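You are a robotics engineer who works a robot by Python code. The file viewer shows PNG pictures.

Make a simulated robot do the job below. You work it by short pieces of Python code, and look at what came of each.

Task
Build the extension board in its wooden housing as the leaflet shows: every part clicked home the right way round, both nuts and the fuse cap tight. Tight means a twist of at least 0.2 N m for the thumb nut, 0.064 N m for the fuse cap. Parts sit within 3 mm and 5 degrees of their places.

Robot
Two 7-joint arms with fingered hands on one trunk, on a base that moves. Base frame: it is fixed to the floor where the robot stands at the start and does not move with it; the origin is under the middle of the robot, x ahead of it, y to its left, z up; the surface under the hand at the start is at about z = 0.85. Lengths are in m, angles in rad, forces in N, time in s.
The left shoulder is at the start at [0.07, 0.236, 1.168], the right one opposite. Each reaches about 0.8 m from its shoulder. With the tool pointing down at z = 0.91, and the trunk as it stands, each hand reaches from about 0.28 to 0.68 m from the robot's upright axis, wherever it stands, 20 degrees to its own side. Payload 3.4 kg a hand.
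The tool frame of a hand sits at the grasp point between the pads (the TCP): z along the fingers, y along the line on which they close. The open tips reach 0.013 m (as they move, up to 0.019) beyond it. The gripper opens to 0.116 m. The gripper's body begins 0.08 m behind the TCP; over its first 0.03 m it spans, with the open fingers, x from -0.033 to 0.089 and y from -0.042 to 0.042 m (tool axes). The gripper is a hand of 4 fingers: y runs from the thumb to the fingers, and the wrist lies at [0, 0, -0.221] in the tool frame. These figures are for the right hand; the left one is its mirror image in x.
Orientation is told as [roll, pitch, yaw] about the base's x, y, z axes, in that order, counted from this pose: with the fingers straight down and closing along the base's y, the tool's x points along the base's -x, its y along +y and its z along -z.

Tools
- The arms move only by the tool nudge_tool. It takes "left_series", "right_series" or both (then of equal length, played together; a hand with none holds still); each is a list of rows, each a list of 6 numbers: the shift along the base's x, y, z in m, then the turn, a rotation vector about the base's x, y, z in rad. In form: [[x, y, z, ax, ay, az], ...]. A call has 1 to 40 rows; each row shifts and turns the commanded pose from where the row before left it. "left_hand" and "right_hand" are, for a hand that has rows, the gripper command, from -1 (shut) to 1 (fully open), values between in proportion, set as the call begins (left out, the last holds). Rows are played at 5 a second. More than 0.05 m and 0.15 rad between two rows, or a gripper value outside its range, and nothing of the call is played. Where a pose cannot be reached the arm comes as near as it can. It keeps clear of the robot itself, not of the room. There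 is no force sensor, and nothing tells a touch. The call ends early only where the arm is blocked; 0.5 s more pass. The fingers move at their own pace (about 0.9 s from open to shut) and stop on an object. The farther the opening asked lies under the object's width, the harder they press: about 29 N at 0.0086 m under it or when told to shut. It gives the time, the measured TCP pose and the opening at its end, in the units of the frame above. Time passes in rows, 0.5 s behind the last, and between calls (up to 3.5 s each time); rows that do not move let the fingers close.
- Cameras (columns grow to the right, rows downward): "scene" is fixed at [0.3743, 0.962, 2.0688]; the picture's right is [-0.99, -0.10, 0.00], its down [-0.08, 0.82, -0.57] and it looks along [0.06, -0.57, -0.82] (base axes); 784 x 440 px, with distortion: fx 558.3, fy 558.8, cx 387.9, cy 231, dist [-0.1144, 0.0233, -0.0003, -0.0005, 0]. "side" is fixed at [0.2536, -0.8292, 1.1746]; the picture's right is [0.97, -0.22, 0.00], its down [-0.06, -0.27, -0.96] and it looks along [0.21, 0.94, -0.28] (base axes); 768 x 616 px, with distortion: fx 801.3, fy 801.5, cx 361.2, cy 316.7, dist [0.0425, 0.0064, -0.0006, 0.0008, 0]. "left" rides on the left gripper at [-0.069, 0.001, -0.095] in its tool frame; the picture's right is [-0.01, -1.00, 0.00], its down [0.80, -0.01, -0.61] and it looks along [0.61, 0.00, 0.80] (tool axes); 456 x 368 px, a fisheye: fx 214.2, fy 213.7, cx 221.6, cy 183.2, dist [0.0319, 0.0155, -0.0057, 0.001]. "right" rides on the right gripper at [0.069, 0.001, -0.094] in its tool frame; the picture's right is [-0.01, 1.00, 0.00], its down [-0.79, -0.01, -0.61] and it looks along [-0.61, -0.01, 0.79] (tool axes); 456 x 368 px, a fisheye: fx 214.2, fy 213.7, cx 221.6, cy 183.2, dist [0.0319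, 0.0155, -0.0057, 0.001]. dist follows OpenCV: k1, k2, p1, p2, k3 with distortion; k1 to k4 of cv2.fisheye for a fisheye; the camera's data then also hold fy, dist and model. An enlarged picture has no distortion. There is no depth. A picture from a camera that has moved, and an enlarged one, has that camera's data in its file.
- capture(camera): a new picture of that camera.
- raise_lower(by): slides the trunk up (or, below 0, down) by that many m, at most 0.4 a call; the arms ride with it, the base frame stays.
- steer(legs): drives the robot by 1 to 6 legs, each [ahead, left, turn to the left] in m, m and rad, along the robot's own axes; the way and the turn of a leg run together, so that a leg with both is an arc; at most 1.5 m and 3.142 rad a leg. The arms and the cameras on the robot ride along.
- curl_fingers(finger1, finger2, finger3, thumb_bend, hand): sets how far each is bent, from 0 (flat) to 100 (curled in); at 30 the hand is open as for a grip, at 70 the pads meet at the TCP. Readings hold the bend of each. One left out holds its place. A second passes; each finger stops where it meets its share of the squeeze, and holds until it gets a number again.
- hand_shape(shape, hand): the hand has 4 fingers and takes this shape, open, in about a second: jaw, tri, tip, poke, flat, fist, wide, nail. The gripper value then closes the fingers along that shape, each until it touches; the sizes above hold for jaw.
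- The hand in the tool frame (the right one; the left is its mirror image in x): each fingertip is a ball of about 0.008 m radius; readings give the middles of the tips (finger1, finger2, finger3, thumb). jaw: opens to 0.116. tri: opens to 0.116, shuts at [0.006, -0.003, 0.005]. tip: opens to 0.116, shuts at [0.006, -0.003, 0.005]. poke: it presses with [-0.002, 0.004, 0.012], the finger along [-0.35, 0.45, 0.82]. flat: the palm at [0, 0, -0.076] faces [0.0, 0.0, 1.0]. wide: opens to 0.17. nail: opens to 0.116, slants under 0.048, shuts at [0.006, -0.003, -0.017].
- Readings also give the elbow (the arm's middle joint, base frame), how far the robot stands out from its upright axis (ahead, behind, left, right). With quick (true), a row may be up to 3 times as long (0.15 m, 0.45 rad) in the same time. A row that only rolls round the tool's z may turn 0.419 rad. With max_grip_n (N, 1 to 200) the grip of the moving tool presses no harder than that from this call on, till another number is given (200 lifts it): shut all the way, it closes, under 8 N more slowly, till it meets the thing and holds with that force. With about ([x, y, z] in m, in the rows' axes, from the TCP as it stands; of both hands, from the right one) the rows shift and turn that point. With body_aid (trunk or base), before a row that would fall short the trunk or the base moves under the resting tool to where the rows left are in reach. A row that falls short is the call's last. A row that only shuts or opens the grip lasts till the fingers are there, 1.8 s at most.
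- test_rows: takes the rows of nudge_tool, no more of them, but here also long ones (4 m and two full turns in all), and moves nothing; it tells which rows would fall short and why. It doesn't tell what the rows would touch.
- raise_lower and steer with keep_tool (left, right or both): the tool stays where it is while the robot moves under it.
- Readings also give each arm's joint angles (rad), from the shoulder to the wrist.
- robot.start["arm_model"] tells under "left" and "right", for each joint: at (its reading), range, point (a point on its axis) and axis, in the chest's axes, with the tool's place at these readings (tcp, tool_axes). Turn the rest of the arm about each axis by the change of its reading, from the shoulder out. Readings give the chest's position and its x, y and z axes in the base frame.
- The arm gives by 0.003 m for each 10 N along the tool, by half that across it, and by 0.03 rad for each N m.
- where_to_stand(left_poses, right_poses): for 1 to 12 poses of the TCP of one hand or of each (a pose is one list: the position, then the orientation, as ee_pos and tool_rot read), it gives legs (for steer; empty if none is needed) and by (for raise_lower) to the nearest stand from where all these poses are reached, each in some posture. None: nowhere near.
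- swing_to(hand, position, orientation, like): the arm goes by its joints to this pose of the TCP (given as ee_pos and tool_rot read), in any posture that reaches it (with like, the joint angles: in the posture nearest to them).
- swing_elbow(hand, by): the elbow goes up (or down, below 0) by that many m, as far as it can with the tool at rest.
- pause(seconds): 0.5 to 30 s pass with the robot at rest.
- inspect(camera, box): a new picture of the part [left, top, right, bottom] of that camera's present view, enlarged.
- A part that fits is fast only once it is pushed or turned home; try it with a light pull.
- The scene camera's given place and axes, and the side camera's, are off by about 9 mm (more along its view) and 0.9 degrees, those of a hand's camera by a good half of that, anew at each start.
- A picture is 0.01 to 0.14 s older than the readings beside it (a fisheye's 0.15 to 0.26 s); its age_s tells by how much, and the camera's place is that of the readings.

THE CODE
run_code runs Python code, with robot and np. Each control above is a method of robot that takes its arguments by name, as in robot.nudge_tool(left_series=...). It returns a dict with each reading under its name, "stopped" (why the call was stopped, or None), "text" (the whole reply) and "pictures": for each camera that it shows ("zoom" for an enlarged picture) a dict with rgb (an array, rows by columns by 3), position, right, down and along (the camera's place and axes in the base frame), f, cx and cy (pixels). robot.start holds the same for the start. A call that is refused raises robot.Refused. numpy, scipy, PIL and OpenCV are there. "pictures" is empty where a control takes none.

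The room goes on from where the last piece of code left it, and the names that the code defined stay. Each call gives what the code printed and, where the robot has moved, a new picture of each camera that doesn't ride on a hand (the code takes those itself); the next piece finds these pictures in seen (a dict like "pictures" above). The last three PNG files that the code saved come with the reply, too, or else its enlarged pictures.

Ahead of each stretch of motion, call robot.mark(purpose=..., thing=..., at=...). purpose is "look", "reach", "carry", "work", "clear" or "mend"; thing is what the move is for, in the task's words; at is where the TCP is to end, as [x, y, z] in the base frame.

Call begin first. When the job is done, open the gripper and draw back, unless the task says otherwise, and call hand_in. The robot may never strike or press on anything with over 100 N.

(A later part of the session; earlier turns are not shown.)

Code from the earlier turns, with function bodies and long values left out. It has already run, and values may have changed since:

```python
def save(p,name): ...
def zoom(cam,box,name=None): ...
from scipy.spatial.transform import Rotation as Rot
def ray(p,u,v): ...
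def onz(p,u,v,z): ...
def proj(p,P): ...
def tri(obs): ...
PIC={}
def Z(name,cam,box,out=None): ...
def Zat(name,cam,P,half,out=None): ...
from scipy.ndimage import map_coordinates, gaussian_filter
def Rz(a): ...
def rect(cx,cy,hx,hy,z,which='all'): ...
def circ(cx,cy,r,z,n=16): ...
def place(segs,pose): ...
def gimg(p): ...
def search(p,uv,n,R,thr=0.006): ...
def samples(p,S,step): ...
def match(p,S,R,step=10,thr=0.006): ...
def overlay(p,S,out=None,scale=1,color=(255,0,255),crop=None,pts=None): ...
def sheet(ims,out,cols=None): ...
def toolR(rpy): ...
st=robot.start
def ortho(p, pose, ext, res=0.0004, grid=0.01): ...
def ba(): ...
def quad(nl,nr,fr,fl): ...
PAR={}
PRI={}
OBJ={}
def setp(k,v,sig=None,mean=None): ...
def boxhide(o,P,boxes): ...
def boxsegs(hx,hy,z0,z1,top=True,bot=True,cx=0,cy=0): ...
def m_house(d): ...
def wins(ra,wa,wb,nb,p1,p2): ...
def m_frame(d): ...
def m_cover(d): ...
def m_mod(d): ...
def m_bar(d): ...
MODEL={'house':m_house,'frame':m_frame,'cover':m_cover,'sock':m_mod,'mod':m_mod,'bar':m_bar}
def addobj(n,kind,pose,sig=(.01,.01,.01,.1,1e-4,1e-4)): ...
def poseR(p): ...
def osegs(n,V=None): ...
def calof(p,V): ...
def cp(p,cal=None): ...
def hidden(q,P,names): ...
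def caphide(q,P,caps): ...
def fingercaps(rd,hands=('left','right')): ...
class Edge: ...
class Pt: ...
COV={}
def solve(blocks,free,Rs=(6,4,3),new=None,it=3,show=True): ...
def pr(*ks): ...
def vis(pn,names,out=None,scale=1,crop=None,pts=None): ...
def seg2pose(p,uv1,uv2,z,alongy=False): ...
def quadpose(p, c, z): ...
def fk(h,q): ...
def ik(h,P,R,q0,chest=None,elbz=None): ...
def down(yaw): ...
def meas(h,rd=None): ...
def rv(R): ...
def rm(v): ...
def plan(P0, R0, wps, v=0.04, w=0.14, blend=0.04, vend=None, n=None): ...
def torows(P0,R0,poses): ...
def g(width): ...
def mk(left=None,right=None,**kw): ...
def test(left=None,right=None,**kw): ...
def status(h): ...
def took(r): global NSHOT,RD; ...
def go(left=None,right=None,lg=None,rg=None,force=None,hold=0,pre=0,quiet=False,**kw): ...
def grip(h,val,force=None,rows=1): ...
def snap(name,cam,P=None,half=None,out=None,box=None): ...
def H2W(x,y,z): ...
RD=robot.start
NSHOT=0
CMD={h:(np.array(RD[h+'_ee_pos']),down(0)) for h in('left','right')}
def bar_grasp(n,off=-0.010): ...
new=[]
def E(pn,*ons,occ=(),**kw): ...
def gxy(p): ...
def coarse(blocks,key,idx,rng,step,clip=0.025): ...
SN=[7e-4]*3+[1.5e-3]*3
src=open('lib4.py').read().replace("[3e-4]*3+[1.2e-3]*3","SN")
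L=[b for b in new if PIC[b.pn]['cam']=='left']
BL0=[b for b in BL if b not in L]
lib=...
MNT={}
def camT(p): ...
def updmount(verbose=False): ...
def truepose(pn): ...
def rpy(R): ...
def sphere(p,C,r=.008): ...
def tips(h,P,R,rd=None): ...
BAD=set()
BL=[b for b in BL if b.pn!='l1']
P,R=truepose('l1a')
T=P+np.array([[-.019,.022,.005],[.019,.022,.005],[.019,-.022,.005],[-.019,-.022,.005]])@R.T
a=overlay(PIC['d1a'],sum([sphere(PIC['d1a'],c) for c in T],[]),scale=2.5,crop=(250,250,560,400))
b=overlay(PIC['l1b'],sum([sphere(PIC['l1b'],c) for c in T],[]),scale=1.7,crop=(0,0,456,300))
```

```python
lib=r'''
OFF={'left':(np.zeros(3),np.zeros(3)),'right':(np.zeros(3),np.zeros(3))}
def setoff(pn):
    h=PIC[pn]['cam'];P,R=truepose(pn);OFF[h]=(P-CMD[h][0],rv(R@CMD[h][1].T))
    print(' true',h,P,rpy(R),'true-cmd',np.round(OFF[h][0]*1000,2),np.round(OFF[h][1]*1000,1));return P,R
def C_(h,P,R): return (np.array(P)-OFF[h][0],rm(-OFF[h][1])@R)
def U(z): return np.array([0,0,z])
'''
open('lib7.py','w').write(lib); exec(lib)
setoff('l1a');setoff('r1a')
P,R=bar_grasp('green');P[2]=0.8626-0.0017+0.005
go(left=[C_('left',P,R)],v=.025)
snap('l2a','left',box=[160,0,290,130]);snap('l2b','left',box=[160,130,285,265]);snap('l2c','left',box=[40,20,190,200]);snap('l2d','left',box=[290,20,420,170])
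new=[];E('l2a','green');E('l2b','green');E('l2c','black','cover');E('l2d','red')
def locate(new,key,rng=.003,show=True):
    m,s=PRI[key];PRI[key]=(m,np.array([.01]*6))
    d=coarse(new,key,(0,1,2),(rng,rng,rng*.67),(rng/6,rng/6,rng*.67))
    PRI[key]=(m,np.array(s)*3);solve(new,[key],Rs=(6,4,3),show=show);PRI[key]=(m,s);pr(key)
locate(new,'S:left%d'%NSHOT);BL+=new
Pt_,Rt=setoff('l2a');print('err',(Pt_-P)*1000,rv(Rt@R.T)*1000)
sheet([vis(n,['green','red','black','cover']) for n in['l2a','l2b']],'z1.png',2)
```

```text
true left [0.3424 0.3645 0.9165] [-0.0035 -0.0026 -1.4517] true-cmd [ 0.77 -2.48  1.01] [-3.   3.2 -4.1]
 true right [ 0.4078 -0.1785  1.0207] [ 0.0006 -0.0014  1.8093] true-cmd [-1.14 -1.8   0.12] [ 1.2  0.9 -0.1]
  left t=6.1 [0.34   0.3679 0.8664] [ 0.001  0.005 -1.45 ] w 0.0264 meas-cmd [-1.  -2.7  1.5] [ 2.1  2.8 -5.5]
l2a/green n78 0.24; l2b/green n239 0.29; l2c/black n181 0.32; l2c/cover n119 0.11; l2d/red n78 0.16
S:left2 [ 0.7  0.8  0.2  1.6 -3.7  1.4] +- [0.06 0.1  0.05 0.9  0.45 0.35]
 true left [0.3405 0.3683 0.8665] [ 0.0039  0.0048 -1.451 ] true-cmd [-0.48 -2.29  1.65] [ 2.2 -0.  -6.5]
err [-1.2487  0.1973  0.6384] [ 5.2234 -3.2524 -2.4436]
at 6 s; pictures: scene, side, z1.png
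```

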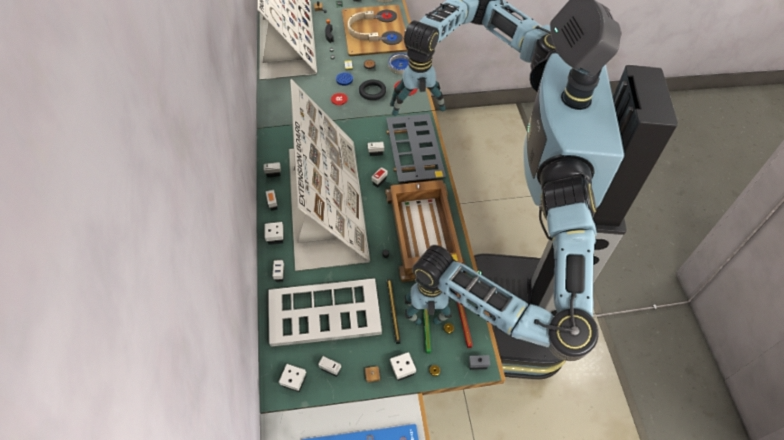

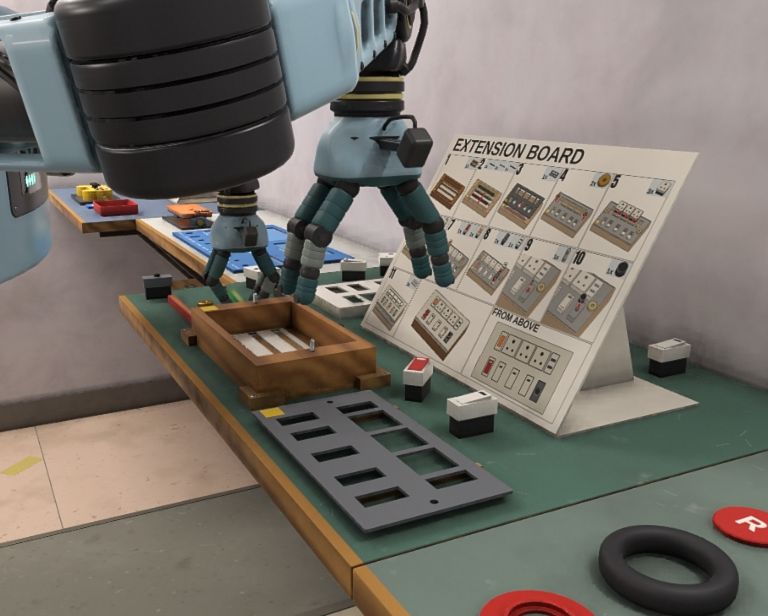

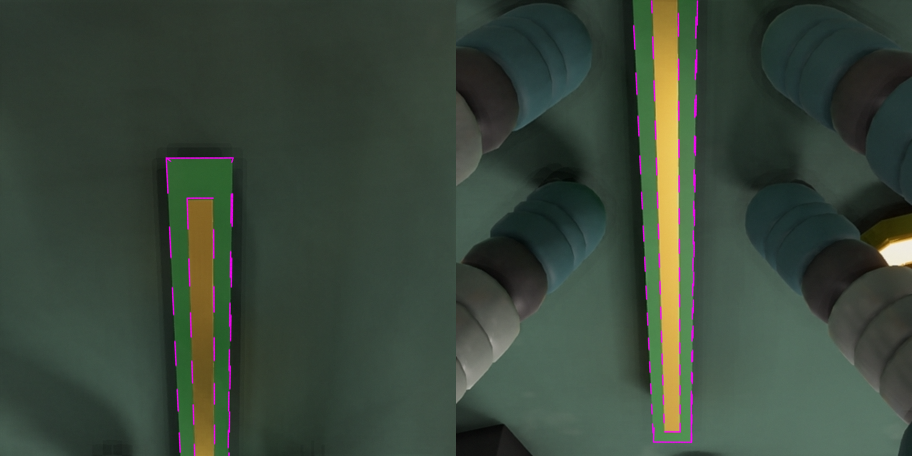

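```python
go(left=[(C_('left',P,R)[0],None)])
grip('left',-1,force=15)
print(RD['left_fingertips'],RD['left_bend'])
snap('l3a','left',box=[160,0,290,130]);snap('l3b','left',box=[160,130,285,265]);snap('l3c','left',box=[40,20,190,200]);snap('l3d','left',box=[290,20,420,170])
new=[];E('l3c','black','cover');E('l3d','red');locate(new,'S:left%d'%NSHOT);BL+=new
Pt_,Rt=setoff('l3a');print('err',(Pt_-P)*1000,rv(Rt@R.T)*1000)
snap('d3a','side',[.34,.355,.89],52,'z2.png')
sheet([vis(n,['green','red','black','cover']) for n in['l3a','l3b']],'z1.png',2)
```

```text
left t=6.9 [0.3417 0.3691 0.8656] [ 0.001  0.005 -1.45 ] w 0.0264 meas-cmd [-0.5 -1.3  1.3] [ 2.1  2.8 -5.5]
  left t=8.4 [0.3418 0.369  0.8659] [ 0.001  0.005 -1.45 ] w 0.004 meas-cmd [-0.4 -1.4  1.6] [ 2.1  2.8 -5.5]
[[-0.0188, 0.0117, 0.0049], [0.018, 0.0109, 0.0042], [0.0196, -0.0089, 0.0032], [-0.0192, -0.0079, 0.004]] [67.0, 68.0, 69.0, 69.0]
l3c/black n186 0.33; l3c/cover n118 0.12; l3d/red n77 0.14
S:left4 [ 0.1 -1.  -0.6  0.9  0.1 -1.7] +- [0.14 0.13 0.08 1.24 0.82 0.72]
 true left [0.3417 0.3676 0.8654] [ 0.0032  0.0054 -1.4502] true-cmd [-0.47 -2.78  1.15] [ 2.7  0.7 -5.8]
err [ 0.0116 -0.494  -0.4992] [ 5.717  -2.5511 -1.6811]
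at 8 s; pictures: scene, side, z2.png, z1.png
```

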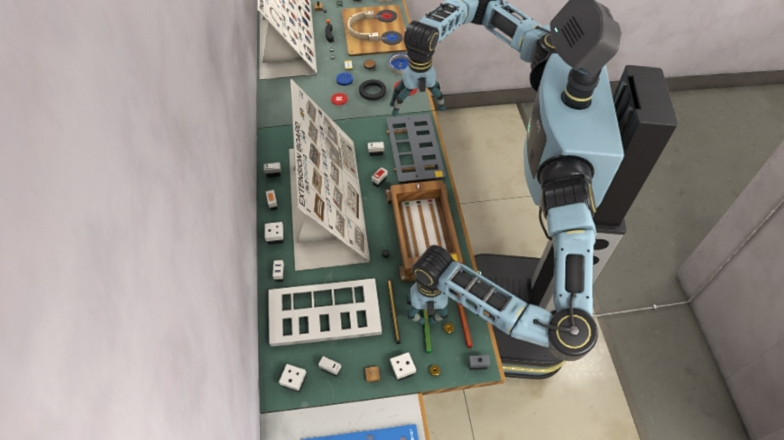

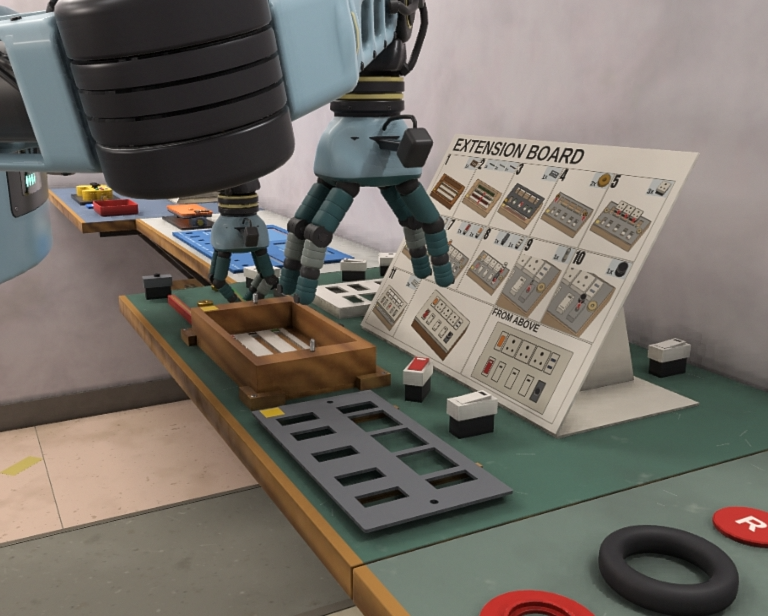

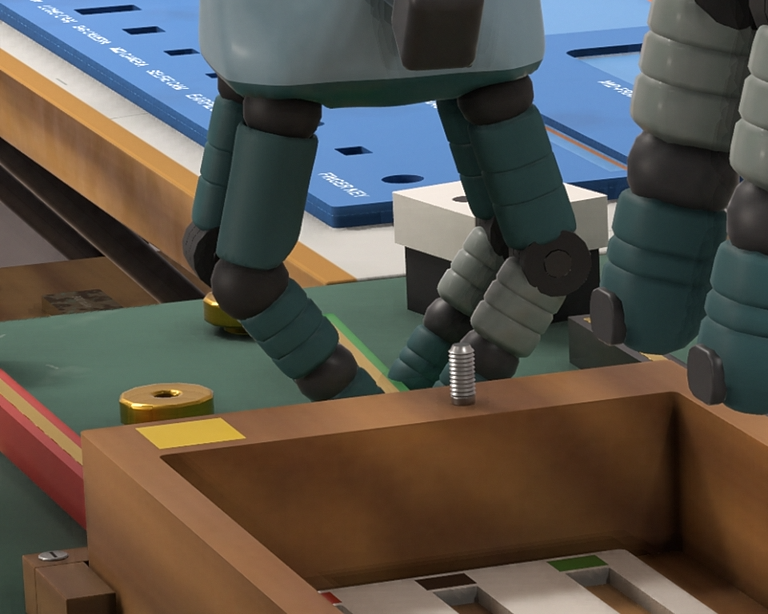

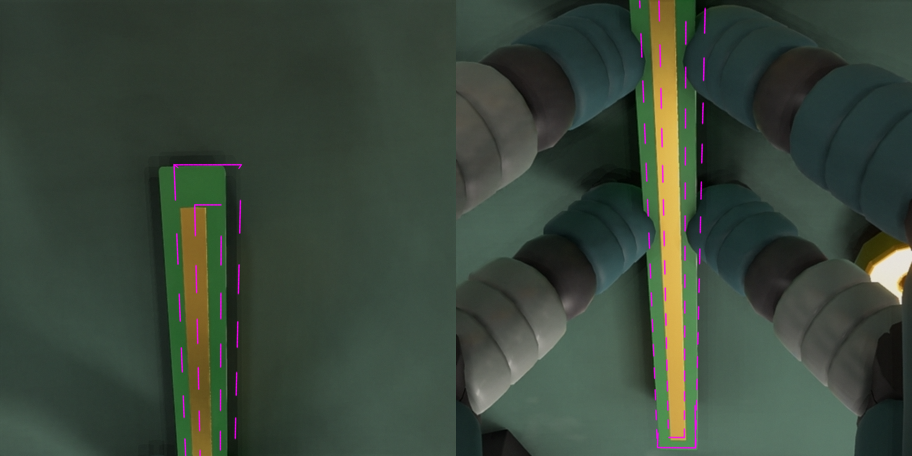

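```python
robot.mark(purpose='carry',thing='green bar',at=H2W(.032,-.01,-.02).tolist())
go(left=[(CMD['left'][0]+U(.07),None)],v=.025)
print(RD['left_fingertips'],RD['left_bend'])
snap('l4a','left',box=[160,0,290,130]);snap('l4b','left',box=[160,130,285,265])
snap('d4a','side',[.34,.345,.95],52,'z2.png')
sheet([PIC[n]['rgb'] for n in['l4a','l4b']],'z1.png',2)
```

```text
left t=9.9 [0.3417 0.3674 0.9354] [ 0.001  0.005 -1.45 ] w 0.004 meas-cmd [-0.5 -3.   1.1] [ 2.1  2.8 -5.5]
[[-0.0188, 0.0117, 0.0049], [0.018, 0.0109, 0.0042], [0.0196, -0.0089, 0.0032], [-0.0192, -0.0079, 0.004]] [67.0, 68.0, 69.0, 69.0]
at 10 s; pictures: scene, side, z2.png, z1.png
```

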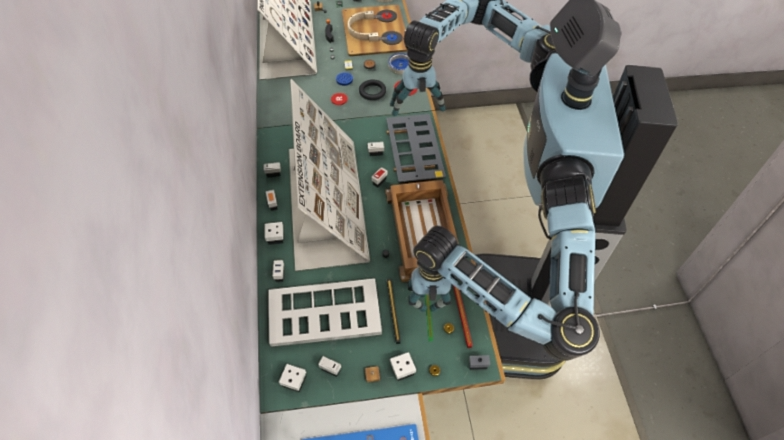

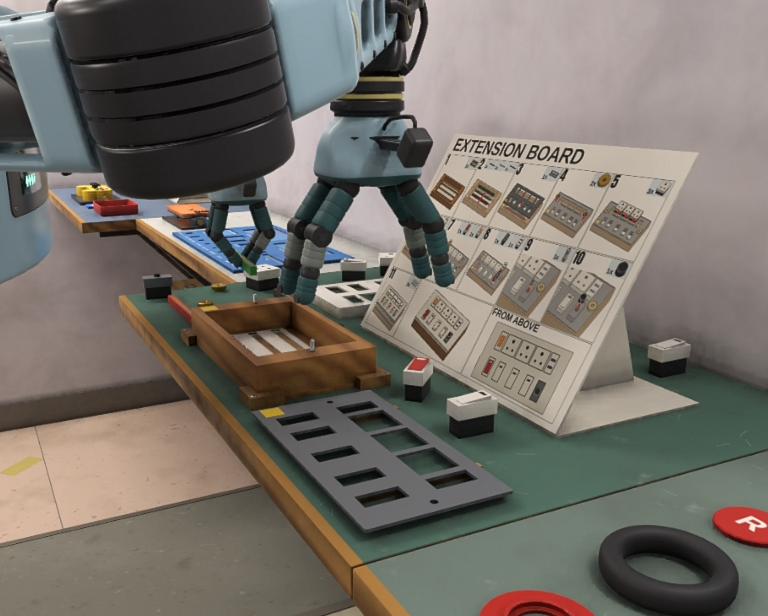

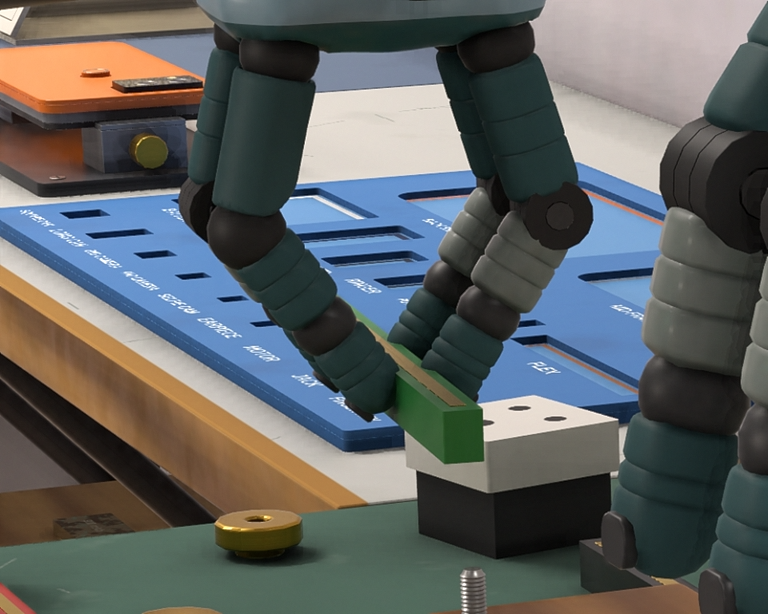

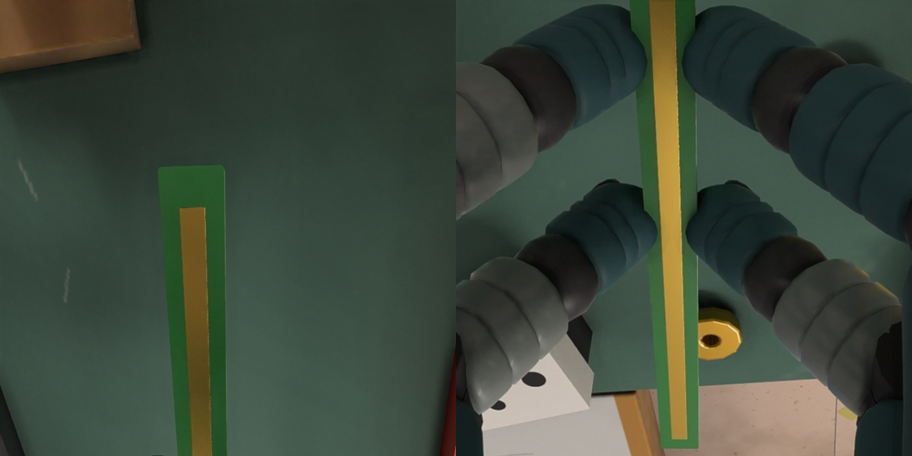

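```python
lib=r'''
def pose6(P,R):
    e=Rot.from_matrix(R).as_euler('xyz');return np.r_[P,e[2],e[0],e[1]]
def objT(n): p=PAR['P:'+n];return p[:3].copy(),poseR(p)
INH={}
def setheld(h,obj,pn):
    P,R=truepose(pn);Po,Ro=objT(obj);INH[h]=(R.T@(Po-P),R.T@Ro)
    print(' in hand',np.round(INH[h][0]*1000,2),np.round(Rot.from_matrix(INH[h][1]@np.diag([-1.,1,-1])).as_euler('xyz')*1000,1))
def handfor(h,Po,Ro):
    t,Rr=INH[h];R=Ro@Rr.T;return Po-R@t,R
def objfrom(h,P,R): t,Rr=INH[h];return P+R@t,R@Rr
def inH(P,R=None):
    p=PAR['P:house'];Rh=Rz(p[3]);x=(np.array(P)-p[:3])@Rh
    return x if R is None else (x,Rot.from_matrix(Rh.T@R).as_euler('xyz'))
def prH(n):
    x,e=inH(*objT(n));print(' ',n,'in housing frame mm',np.round(x*1000,2),'rot mrad',np.round(e*1000,1),'+-',np.round(COV.get('P:'+n,np.zeros(1))*1000,2));return x,e
FREE6=(.01,.01,.01,.1,.1,.1)
def fitobj(n,blocks,rng=.002,Rs=(8,5,3)):
    if rng: coarse(blocks,'P:'+n,(0,1,2),(rng,rng,rng*.5),(rng/5,rng/5,rng*.5))
    solve(blocks,['P:'+n],Rs=Rs)
def locate(new,key=None,rng=.003,show=True):
    key=key or 'S:'+PIC[new[0].pn]['shot']
    m,s=PRI[key]
    if rng: coarse(new,key,(0,1,2),(rng,rng,rng*.67),(rng/6,rng/6,rng*.67))
    PRI[key]=(m,np.array(s)*3);solve(new,[key],Rs=(6,4,3),show=show);PRI[key]=(m,s)
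    if show: pr(key)
def Ed(pns,ons,occ=()):
    return [Edge(p,o,occ) for p in (pns.split() if isinstance(pns,str) else pns) for o in (ons.split() if isinstance(ons,str) else ons)]
'''
open('lib8.py','w').write(lib); exec(lib)
snap('l4c','left',box=[40,20,190,200]);snap('l4d','left',box=[290,20,420,170]);snap('l4e','left',box=[120,0,400,70])
new=Ed('l4c','black cover')+Ed('l4d','red');locate(new);BL+=new
Pt_,Rt=setoff('l4a')
addobj('g4','bar',PAR['P:green']+[0,0,.07,0,0,0],FREE6)
nb=Ed('l4a l4b d4a','g4');fitobj('g4',nb,.003);BL+=nb;pr('P:g4')
solve(BL,['C:*','P:*','D:*','X:*','S:*'],Rs=(3,),new=nb,show=False);updmount(True)
pr('C:left','P:g4','P:house');setoff('l4a');setheld('left','g4','l4a')
def fingerpts(h,P,R,rd=None,tp=None):
    # spheres along each finger: tip -> middle knuckle -> base (two-link model measured in the side view)
    out=[];T=np.array((rd or RD)[h+'_fingertips']) if tp is None else np.array(tp)
    for i,t in enumerate(T):
        s=1 if i<2 else -1;B=np.array([np.sign(t[0])*.019,s*.0285,-.077]);d=t-B;L=np.linalg.norm(d);l1,l2=.044,.0495
        a=(l1**2-l2**2+L**2)/(2*L);n=np.cross(d/L,[1,0,0]);n*=np.sign(n[1])*s/np.linalg.norm(n);K=B+d/L*a+n*np.sqrt(max(l1**2-a*a,0))
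        for u in np.linspace(0,1,13): out.append((P+R@(t+(K-t)*u),.008+.001*min(1,u*3)+(.0008 if u>.95 else 0)))
        for u in np.linspace(0,1,8)[1:]: out.append((P+R@(K+(B-K)*u),.0102))
    return out
def fingercaps(rd,hands=('left','right')):
    return [(c,r+.0018) for h in hands for c,r in fingerpts(h,*meas(h,rd),rd)]
def boxdist(x,lo,hi): return np.linalg.norm(np.maximum(np.maximum(np.array(lo)-x,x-np.array(hi)),0))
def clear(sph,boxes): return np.round([1000*min(boxdist(inH(c),lo,hi)-r for c,r in sph) for lo,hi in boxes],1)
WALL=m_house(PAR['D:house'])[1][:2]+[([-.06,-.1,-.045],[.06,.1,-.035])]
for deg in(10,13,16,19):
    rho=np.radians(deg);Ro=Rz(PAR['P:house'][3])@rm([0,-rho,0])
    # lowest (inner) bottom corner 0.2 mm inside the inner lip, 1 mm under the plate
    c=H2W(.032-.0051,0,-.036);Po=c-Ro@np.array([-.005,0,-.013]);P,R=handfor('left',Po,Ro)
    print(deg,clear(fingerpts('left',P,R),WALL),clear(fingerpts('left',P,R,tp=[[-.019,.016,.005],[.019,.016,.005],[.019,-.016,.005],[-.019,-.016,.005]]),WALL))
S=sum([sphere(PIC['d4a'],c,r) for c,r in fingerpts('left',*truepose('l4a'))[::4]],[])
sheet([overlay(PIC['d4a'],S+list(osegs('g4')))],'z1.png');sheet([vis(n,['g4']) for n in['l4a','l4b']],'z2.png',2)
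```

```text
l4c/black n156 0.13; l4c/cover n263 0.14; l4d/red n84 0.12
S:left5 [ 0.4 -1.  -0.   1.7 -1.1 -1.4] +- [0.17 0.33 0.18 1.65 0.78 0.73]
 true left [0.3418 0.3674 0.9343] [ 0.005   0.0044 -1.451 ] true-cmd [-0.45 -3.01  0.04] [ 2.  -1.2 -6.6]
l4a/g4 n70 1.13; l4b/g4 n37 1.20; d4a/g4 n43 0.40
P:g4 [343.1 375.6 932.1 115.8 -20.7   7. ] +- [0.04 0.3  0.12 0.47 1.38 5.1 ]
left 5 mount [-70.2898  -1.747  -96.5297] sd [0.6357 0.8894 0.4501] rot sd [1.4363 0.4843 0.506 ]
right 2 mount [ 63.8438   1.1833 -88.5803] sd [0.1999 0.7231 0.1095] rot sd [1.5704 0.596  0.7266]
C:left [ 2.4  0.1 -2.2  6.1 -9.1  2.5] +- [0.39 0.42 0.38 0.94 0.98 1.07]
P:g4 [343.2 375.7 932.1 115.5 -20.9   8.7] +- [0.3  0.65 0.23 1.24 1.68 5.26]
P:house [362.1 120.2 894.5 237.4  -0.   -0. ] +- [0.21 0.35 0.13 1.05 0.1  0.1 ]
 true left [0.3417 0.3676 0.9346] [ 0.003   0.0044 -1.4506] true-cmd [-0.53 -2.73  0.37] [ 1.8  0.8 -6.1]
 in hand [7.84 2.46 2.56] [   25.3    11.6 -1566.1]
10 [32.8  1.2  0.7] [29.4 -1.4 -1.8]
13 [30.3  3.6  0.3] [26.9  1.1 -2.6]
16 [28.1  5.9 -0.1] [24.6  3.5 -3.4]
19 [25.7  8.3 -0.5] [22.7  5.7 -4.2]
at 10 s; pictures: z1.png, z2.png
```

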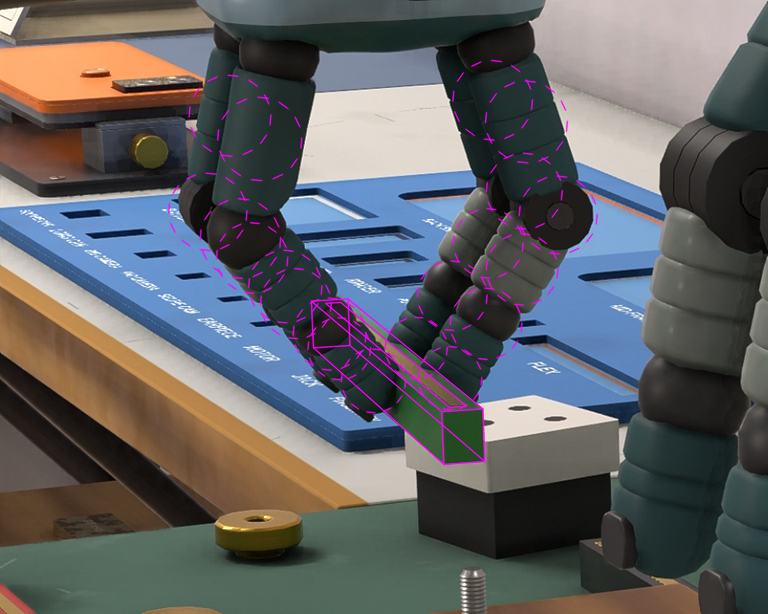

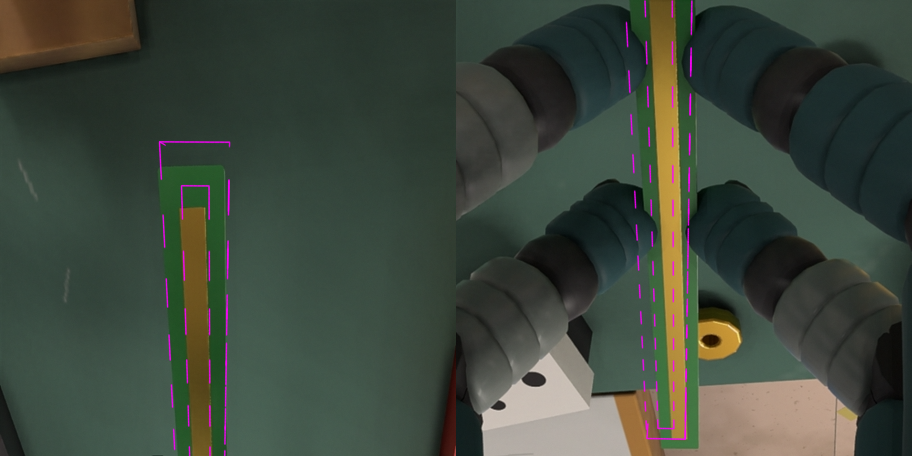

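```python
BL=[b for b in BL if b.on!='g4']
for n,p in PIC.items():
    if 'rd' in p: p['caps']=fingercaps(p['rd'])
def handcaps(pn):
    p=PIC[pn];h=p['cam'];o='right' if h=='left' else 'left'
    p['caps']=[(c,r+.0008) for c,r in fingerpts(h,*truepose(pn),p['rd'])]+fingercaps(p['rd'],[o])
def fitobj(n,blocks,rng=.003,yaw=.04,Rs=(6,4,3),show=True):
    for b in blocks:
        if PIC[b.pn]['cam'] in('left','right') and 'rd' in PIC[b.pn]: handcaps(b.pn)
    if rng:
        coarse(blocks,'P:'+n,(0,1,3),(rng,rng,yaw),(rng/5,rng/5,yaw/5))
        coarse(blocks,'P:'+n,(0,1,2),(rng/2,rng/2,rng/2),(rng/8,rng/8,rng/4))
    solve(blocks,['P:'+n],Rs=Rs,show=show)
solve(BL,['C:*','P:*','D:*','X:*','S:*'],Rs=(3,),new=[],show=False);updmount()
addobj('g4','bar',PAR['P:green']+[0,0,.0693,0,0,0],FREE6)
nb=Ed('l4a l4b d4a','g4');fitobj('g4',nb);pr('P:g4')
BL+=nb;solve(BL,['C:*','P:*','D:*','X:*','S:*'],Rs=(3,),new=nb,show=True);updmount(True)
pr('C:left','P:g4','P:house');setoff('l4a');setheld('left','g4','l4a')
sheet([vis(n,['g4']) for n in['l4a','l4b']]+[vis('d4a',['g4'],scale=2,crop=(300,270,528,498))],'z2.png',3)
```

```text
l4a/g4 n73 0.34; l4b/g4 n190 0.39; d4a/g4 n43 0.55
P:g4 [341.3 378.1 932.8 141.8  -6.9  -5.4] +- [0.02 0.04 0.13 0.39 1.82 3.58]
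l4a/g4 n73 0.32; l4b/g4 n189 0.29; d4a/g4 n44 0.41
left 5 mount [-70.2547  -1.7155 -96.5969] sd [0.6262 0.8786 0.4119] rot sd [1.1596 0.3686 0.69  ]
right 2 mount [ 63.8474   1.1607 -88.5791] sd [0.2033 0.7282 0.1102] rot sd [1.5294 0.6239 0.7275]
C:left [ 2.4  0.1 -2.3  6.  -9.   2.8] +- [0.38 0.42 0.38 0.93 0.97 1.07]
P:g4 [341.4 378.2 932.8 141.2  -6.8  -2. ] +- [0.3  0.39 0.18 1.2  1.69 3.76]
P:house [362.1 120.2 894.5 237.4  -0.   -0. ] +- [0.2  0.35 0.13 1.05 0.1  0.1 ]
 true left [0.3417 0.3677 0.9348] [ 0.0023  0.005  -1.4511] true-cmd [-0.47 -2.68  0.51] [ 2.2  1.6 -6.6]
 in hand [10.48  0.95  2.05] [   11.8     0.3 -1592.4]
at 10 s; pictures: z2.png
```

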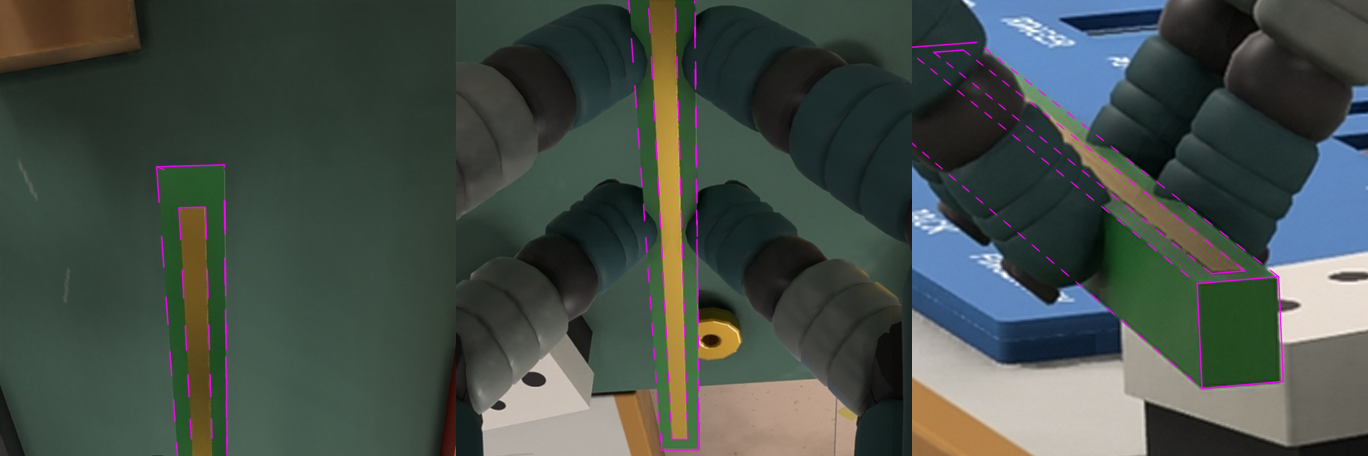

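```python
def bar_target(k,deg,h):
    rho=np.radians(deg)*k;Ro=Rz(PAR['P:house'][3])@rm([0,-rho,0])
    if k==0: return H2W(0,0,-.035+h+.013),Ro
    c=H2W(k*(.032-.0049),0,-.035+h);return c-Ro@np.array([-k*.005,0,-.013]),Ro
P,R=handfor('left',*bar_target(1,12,.005));print(P,rpy(R))
Pc,Rc=C_('left',P,R)
w=[(np.r_[Pc[:2],.945],Rc),(Pc,None)]
test(left=w,blend=.02)
go(left=w,blend=.02)
def lookbar(tag,obj):
    snap(tag+'a','left',box=[160,0,290,130]);snap(tag+'b','left',box=[160,130,285,265]);snap(tag+'c','left',box=[50,0,200,150]);snap(tag+'d','left',box=[250,0,400,150]);snap(tag+'e','left',box=[150,190,300,300])
    snap(tag+'s','side',H2W(0.0,.03,-.02),52)
    names=' '.join(tag+c for c in'abcde')
    if obj:
        addobj(obj,'bar',pose6(*objfrom('left',*meas('left'))),FREE6)
    return names
names=lookbar('l5','g5')
sheet([vis('l5'+c,['house']) for c in'abcd'],'z1.png',2);vis('l5s',['house','g5'],'z2.png')
```

```text
[0.3916 0.1165 0.8799] [ 0.2095  0.016  -1.352 ]
11 rows: every row is in reach
left fingertips at the last pose, as now bent (base frame): [[0.408, 0.102, 0.878], [0.398, 0.138, 0.879], [0.379, 0.134, 0.875], [0.388, 0.097, 0.875]]
  left t=12.8 [0.3896 0.1182 0.8814] [ 0.211  0.012 -1.346] w 0.004 meas-cmd [-2.4 -1.   2. ] [-1.4 -0.8 -0.6]
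at 13 s; pictures: scene, side, z1.png, z2.png
```

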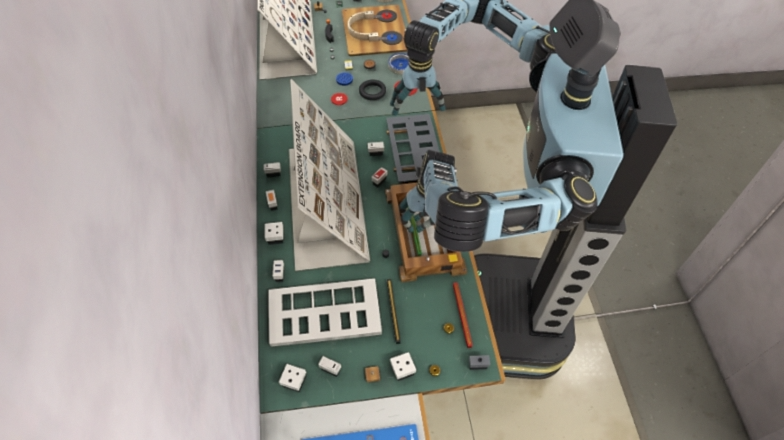

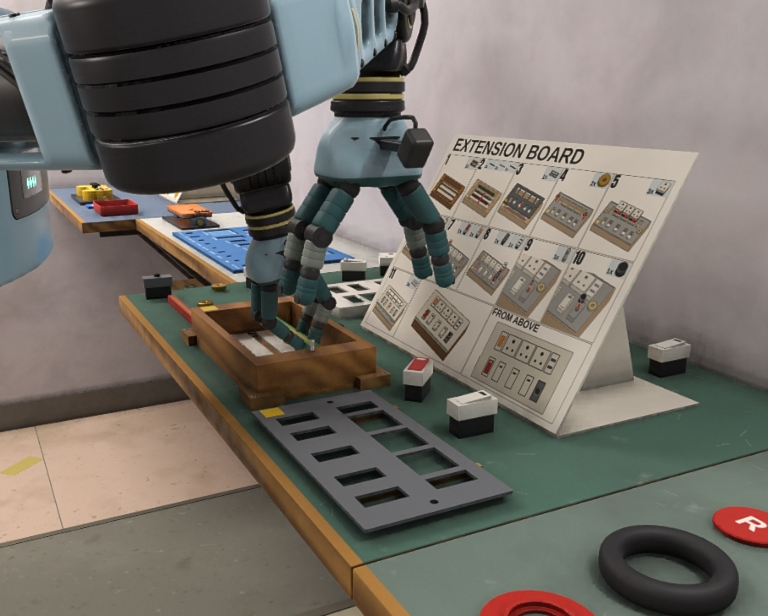

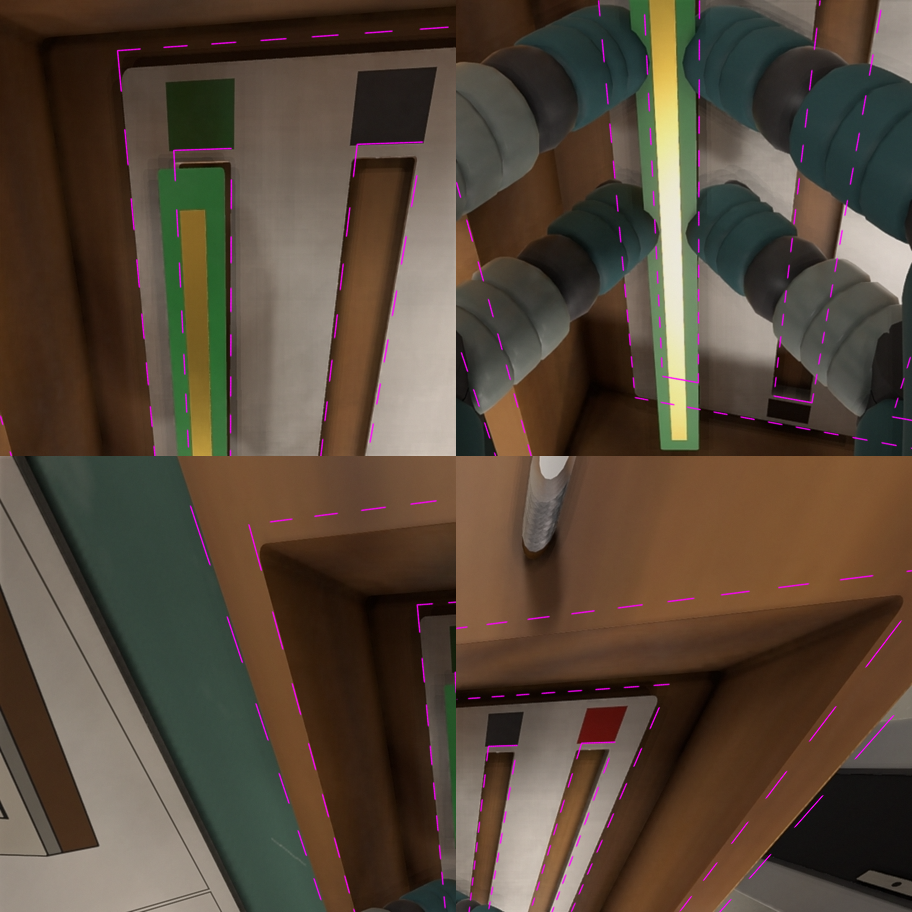

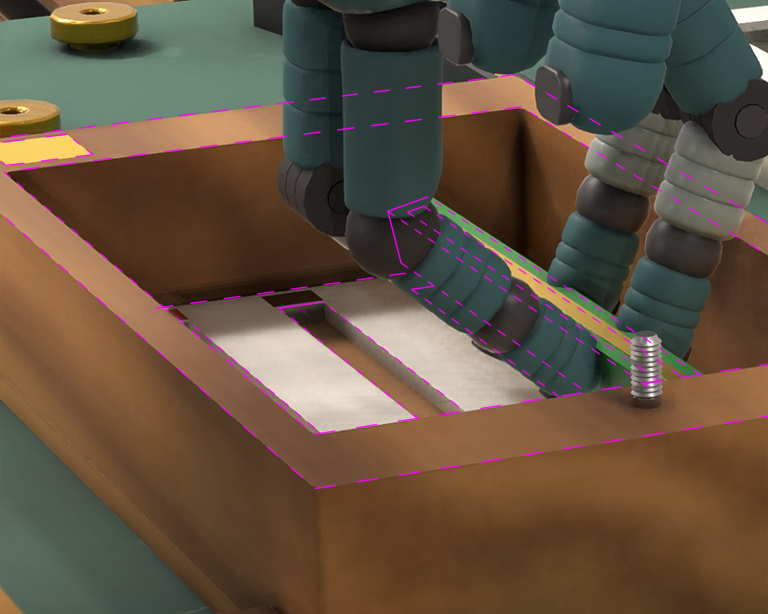

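```python
def m_house(d):
    hx,hy,ix,iy,dz,px,py,gp,gw,gl,sx,sy,c0,c1,cw=d
    s=rect(0,0,hx,hy,0)+rect(0,0,ix,iy,0)+rect(sx,sy,.01,.01,0)+rect(0,0,px,py,-dz)
    for k in(-1,0,1): s+=rect(k*gp,0,gw,gl,-dz)
    for k in(-1,0,1):
        for j in(-1,1): s+=rect(k*gp,j*(c0+c1)/2,cw,(c1-c0)/2,-dz)
    b=[([-hx,-hy,-.045],[-ix,hy,0]),([ix,-hy,-.045],[hx,hy,0]),([-hx,iy,-.045],[hx,hy,0]),([-hx,-hy,-.045],[hx,-iy,0])]
    return s,b
MODEL['house']=m_house
m,s=PRI['D:house'];PAR['D:house']=np.r_[PAR['D:house'],.087,.097,.005];PRI['D:house']=(np.r_[m,.087,.097,.005],np.r_[s,.001,.001,.001])
new=Ed('l5a l5b l5c l5d l5e','house',['g5']);locate(new,rng=.004)
Pt_,Rt=setoff('l5a');addobj('g5','bar',pose6(*objfrom('left',Pt_,Rt)),FREE6)
for c in 'abcde': handcaps('l5'+c)
nb=Ed('l5a l5b l5e l5s','g5',['house']);fitobj('g5',nb,rng=0,Rs=(4,3))
BL+=new+nb;solve(BL,['C:*','P:*','D:*','X:*','S:*'],Rs=(3,3),new=new+nb,show=True);updmount(True)
pr('C:left','S:left6','P:house','D:house','D:bar');setoff('l5a');setheld('left','g5','l5a');prH('g5')
print('target',inH(*bar_target(1,12,.005)))
sheet([vis('l5'+c,['house','g5']) for c in'abcd'],'z1.png',2)
```

```text
l5a/house n134 0.49; l5b/house n89 0.26; l5c/house n72 0.26; l5d/house n159 0.28; l5e/house n141 0.22
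S:left6 [ 0.7 -0.8 -2.4 -2.  -2.8 -3.2] +- [0.15 0.07 0.03 0.37 0.95 0.81]
 true left [0.3898 0.1169 0.883 ] [ 0.2127  0.0121 -1.344 ] true-cmd [-2.23 -2.32  3.59] [-0.9 -2.4  1.4]
l5a/g5 n75 0.17; l5b/g5 n181 0.27; l5e/g5 n156 0.19; l5s/g5 n63 0.36
l5a/house n161 0.18; l5b/house n117 0.23; l5c/house n75 0.12; l5d/house n166 0.19; l5e/house n169 0.18; l5a/g5 n72 0.16; l5b/g5 n173 0.23; l5e/g5 n154 0.16; l5s/g5 n63 0.39
left 6 mount [-70.4944  -1.5752 -96.8317] sd [0.7054 0.8287 0.665 ] rot sd [1.0809 0.3694 0.8716]
right 2 mount [ 63.8059   1.1798 -88.5537] sd [0.2503 0.6583 0.1182] rot sd [1.4477 0.704  0.7336]
C:left [ 2.4 -0.  -2.7  5.2 -9.2  2.4] +- [0.35 0.39 0.35 0.8  0.9  1.  ]
S:left6 [ 0.4 -0.6 -1.9 -1.2 -0.9 -1.3] +- [0.35 0.32 0.3  0.86 0.94 0.89]
P:house [362.2 120.3 894.5 237.4  -0.    0. ] +- [0.2  0.35 0.13 1.01 0.1  0.1 ]
D:house [ 72.  132.1  61.9 103.   35.   46.1  98.   32.    5.3  85.2 -50.  118.   87.   98.    6. ] +- [0.04 0.06 0.04 0.05 0.06 0.04 0.05 0.02 0.02 0.06 0.17 0.17 0.06 0.13 0.04]
D:bar [ 5.  84.9 13.   2.  80. ] +- [0.01 0.08 0.05 0.01 0.09]
 true left [0.3898 0.1172 0.8826] [ 0.2105  0.0117 -1.3446] true-cmd [-2.21 -2.    3.26] [-1.8 -0.3  0.7]
 in hand [10.1   1.12  2.61] [   11.2     8.8 -1591.6]
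  g5 in housing frame mm [ 27.89   0.61 -14.04] rot mrad [  -3.7 -201.9    7.6] +- [0.21 0.37 0.14 1.1  1.26 3.26]
target (array([ 0.0293, -0.    , -0.0162]), array([-0.    , -0.2094,  0.    ]))
at 13 s; pictures: z1.png
```

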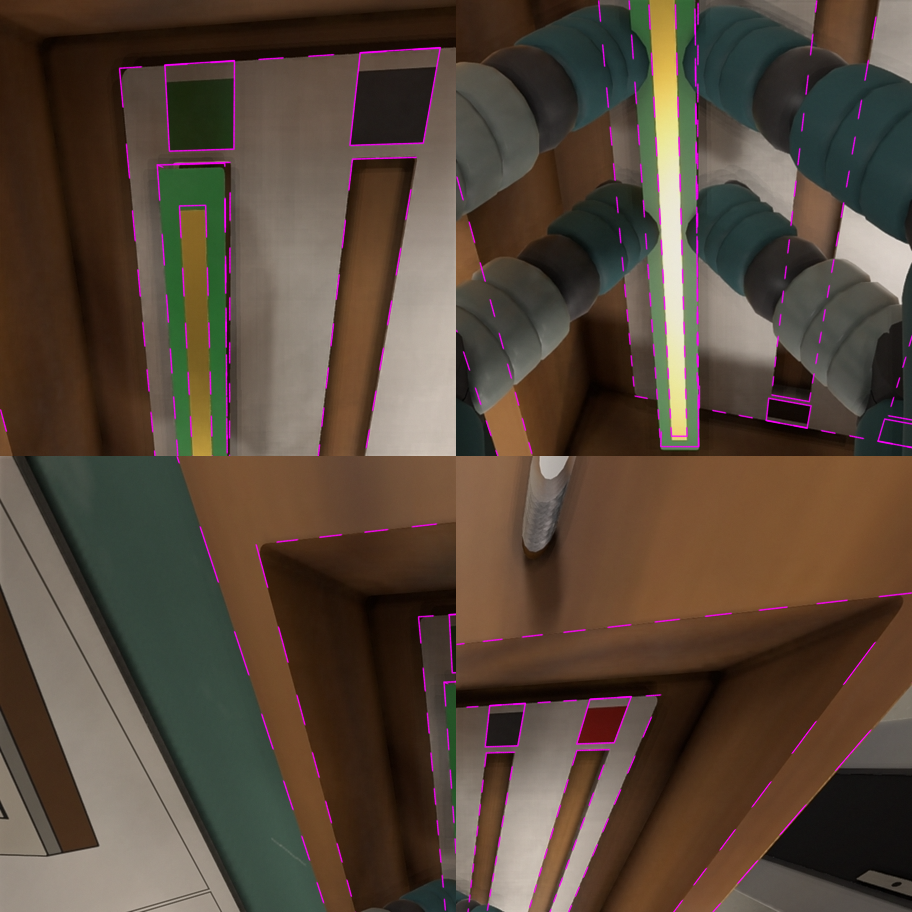

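```python
PAR['D:house'][13]=.096;m,s=PRI['D:house'];m[13]=.096;m[14]=.006;s[13]=2e-4
BL=[b for b in BL if b.on!='g5']
def gfit(new=(),Rs=(2.5,)): solve(BL,['C:*','P:*','D:*','X:*','S:*'],Rs=Rs,new=list(new),show=False,it=2);updmount()
gfit([b for b in BL if isinstance(b,Edge) and b.on=='house'])
setheld('left','g4','l4a')
def heldnow(h,pn,name):
    P,R=setoff(pn);addobj(name,OBJ[name] if name in OBJ else 'bar',pose6(*objfrom(h,P,R)),FREE6);return prH(name)
heldnow('left','l5a','g5')
P,R=handfor('left',*bar_target(1,12,.001))
go(left=[C_('left',P,R)],v=.004)
def lookhouse(tag,h='left',held=(),boxes=None,static='house',rng=.002,show=False):
    boxes=boxes or [[160,0,290,130],[160,130,285,265],[50,0,200,150],[250,0,400,150],[150,190,300,300]]
    ns=[]
    for c,b in zip('abcdefgh',boxes): snap(tag+c,h,box=b);ns.append(tag+c)
    key='S:'+PIC[ns[0]]['shot']
    # start from the pose the command and the last offset predict
    Pp=CMD[h][0]+OFF[h][0];Rp=rm(OFF[h][1])@CMD[h][1];t,Rm=MNT[h];c0,R0=camT(PIC[ns[0]])
    PAR[key]=PAR[key]+np.r_[R0.T@(Pp+Rp@t-c0),rv(R0.T@Rp@Rm)]*0.5
    for n in ns: handcaps(n)
    for o in held: addobj(o,OBJ[o],pose6(*objfrom(h,*truepose(ns[0]))),FREE6)
    new=Ed(ns,static,held);locate(new,rng=rng,show=show)
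    print(' fit',np.round([np.median(np.abs(b.res(PAR)))*.7 for b in new if len(b.m[0])>5],2),np.round(PAR[key]*1000,1))
    BL.extend(new);P,R=setoff(ns[0])
    for o in held: addobj(o,OBJ[o],pose6(*objfrom(h,P,R)),FREE6);prH(o)
    return ns
ns=lookhouse('l6',held=['g5'])
print('target',inH(*bar_target(1,12,.001)))
sheet([vis('l6'+c,['house','g5']) for c in'ab'],'z1.png',2)
```

```text
in hand [10.31  1.06  1.81] [   12.      0.4 -1592.7]
 true left [0.3898 0.1172 0.8826] [ 0.2104  0.0118 -1.3447] true-cmd [-2.21 -2.01  3.27] [-1.7 -0.2  0.7]
  g5 in housing frame mm [ 27.67   0.81 -13.27] rot mrad [  -4.7 -210.2    8.6] +- [0.21 0.37 0.14 1.1  1.26 3.26]
  left t=13.1 [0.3895 0.1182 0.8814] [ 0.209  0.012 -1.346] w 0.004 meas-cmd [-4.2 -0.6  9.1] [-6.1 -0.7  7. ]
 fit [0.28 0.54 0.12 0.36 0.39] [ 0.8  0.6 -0.7  2.7 -4.1 -3.1]
 true left [0.3894 0.1185 0.8821] [ 0.2138  0.0078 -1.3459] true-cmd [-4.28 -0.3   9.78] [-9.1 -6.3  7.1]
  g5 in housing frame mm [ 27.62   2.15 -13.82] rot mrad [  -8.8 -213.6    8.3] +- [0.21 0.37 0.14 1.1  1.26 3.26]
target (array([ 0.0293,  0.    , -0.0202]), array([ 0.    , -0.2094,  0.    ]))
at 13 s; pictures: scene, side, z1.png
```

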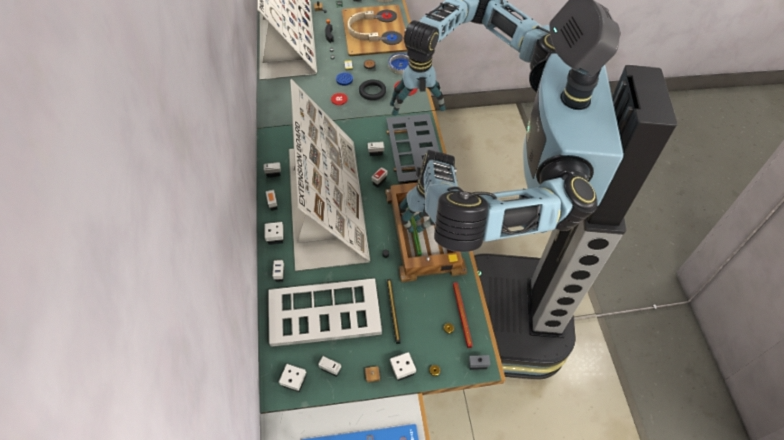

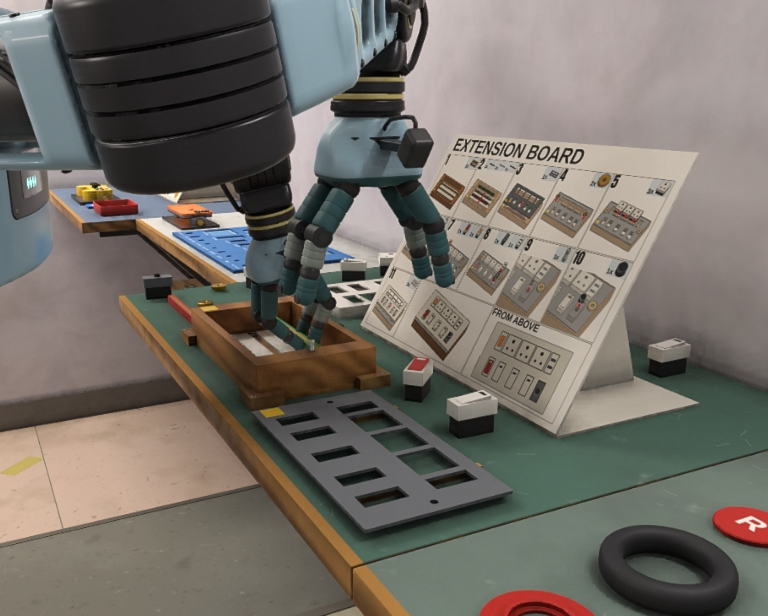

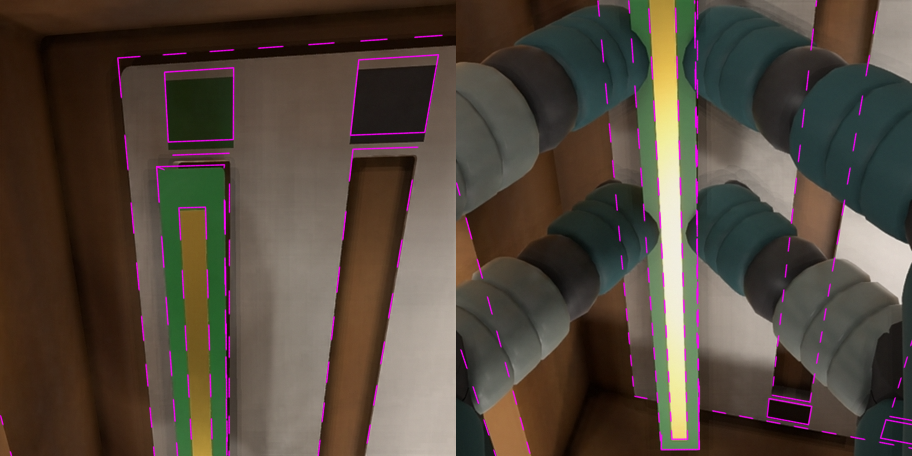

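```python
print(RD['text']);print([k for k in RD if k not in robot.start])
r=robot.test_rows(left_series=[[0,0,-.002,0,0,0]]*3);print(r['text'])
```

```text
time: 13.1
left_ee_pos: [0.3895, 0.1182, 0.8814]
left_tool_rot: [0.209, 0.012, -1.346]
left_width: 0.004
left_shape: jaw
left_bend: [68.0, 68.0, 69.0, 69.0]
left_fingertips: [[-0.0193, 0.0114, 0.0038], [0.0191, 0.0105, 0.0046], [0.0196, -0.0089, 0.0032], [-0.0192, -0.0079, 0.004]]
left_joint angles: [-1.152, 2.567, 0.92, 2.213, -1.751, 1.096, -1.295]
left_elbow: [0.2977, 0.3677, 1.2518]
left hand out of reach, approached as far as the arm can: row 1 (row 1: joint 1, 2 at its end (1 is at the shoulder); short by 0.003 m and 0.0 rad)
right_ee_pos: [0.4083, -0.1781, 1.0208]
right_tool_rot: [-0.001, -0.004, 1.81]
right_width: 0.1161
right_shape: jaw
right_bend: [30.0, 30.0, 30.0, 30.0]
right_fingertips: [[0.0188, 0.0657, 0.0048], [-0.0187, 0.0656, 0.005], [-0.0187, -0.0662, 0.0049], [0.0191, -0.0654, 0.0055]]
right_joint angles: [1.607, 0.927, -1.37, 2.056, 1.698, -1.761, -2.238]
right_elbow: [0.2548, -0.4391, 1.1822]
left joints allow a turn about the tool's z of: [1.571, -4.189]
trunk travel left (down, up): [-0.675, 0.265]
robot x, y, heading: [-0.0004, -0.0016, 0.004]
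stands out: [0.488, 0.263, 0.438, 0.504]
chest position: [0.003, -0.0007, 1.1698]
chest axes: [[1.0, 0.0, -0.0027], [0.0, 1.0, 0.0003], [0.0027, -0.0003, 1.0]]
['left hand out of reach, approached as far as the arm can', "left joints allow a turn about the tool's z of"]
every row is in reach
left fingertips at the last pose, as now bent (base frame): [[0.406, 0.103, 0.874], [0.397, 0.139, 0.874], [0.379, 0.135, 0.87], [0.388, 0.098, 0.87]]
at 13 s; pictures: scene, side
```

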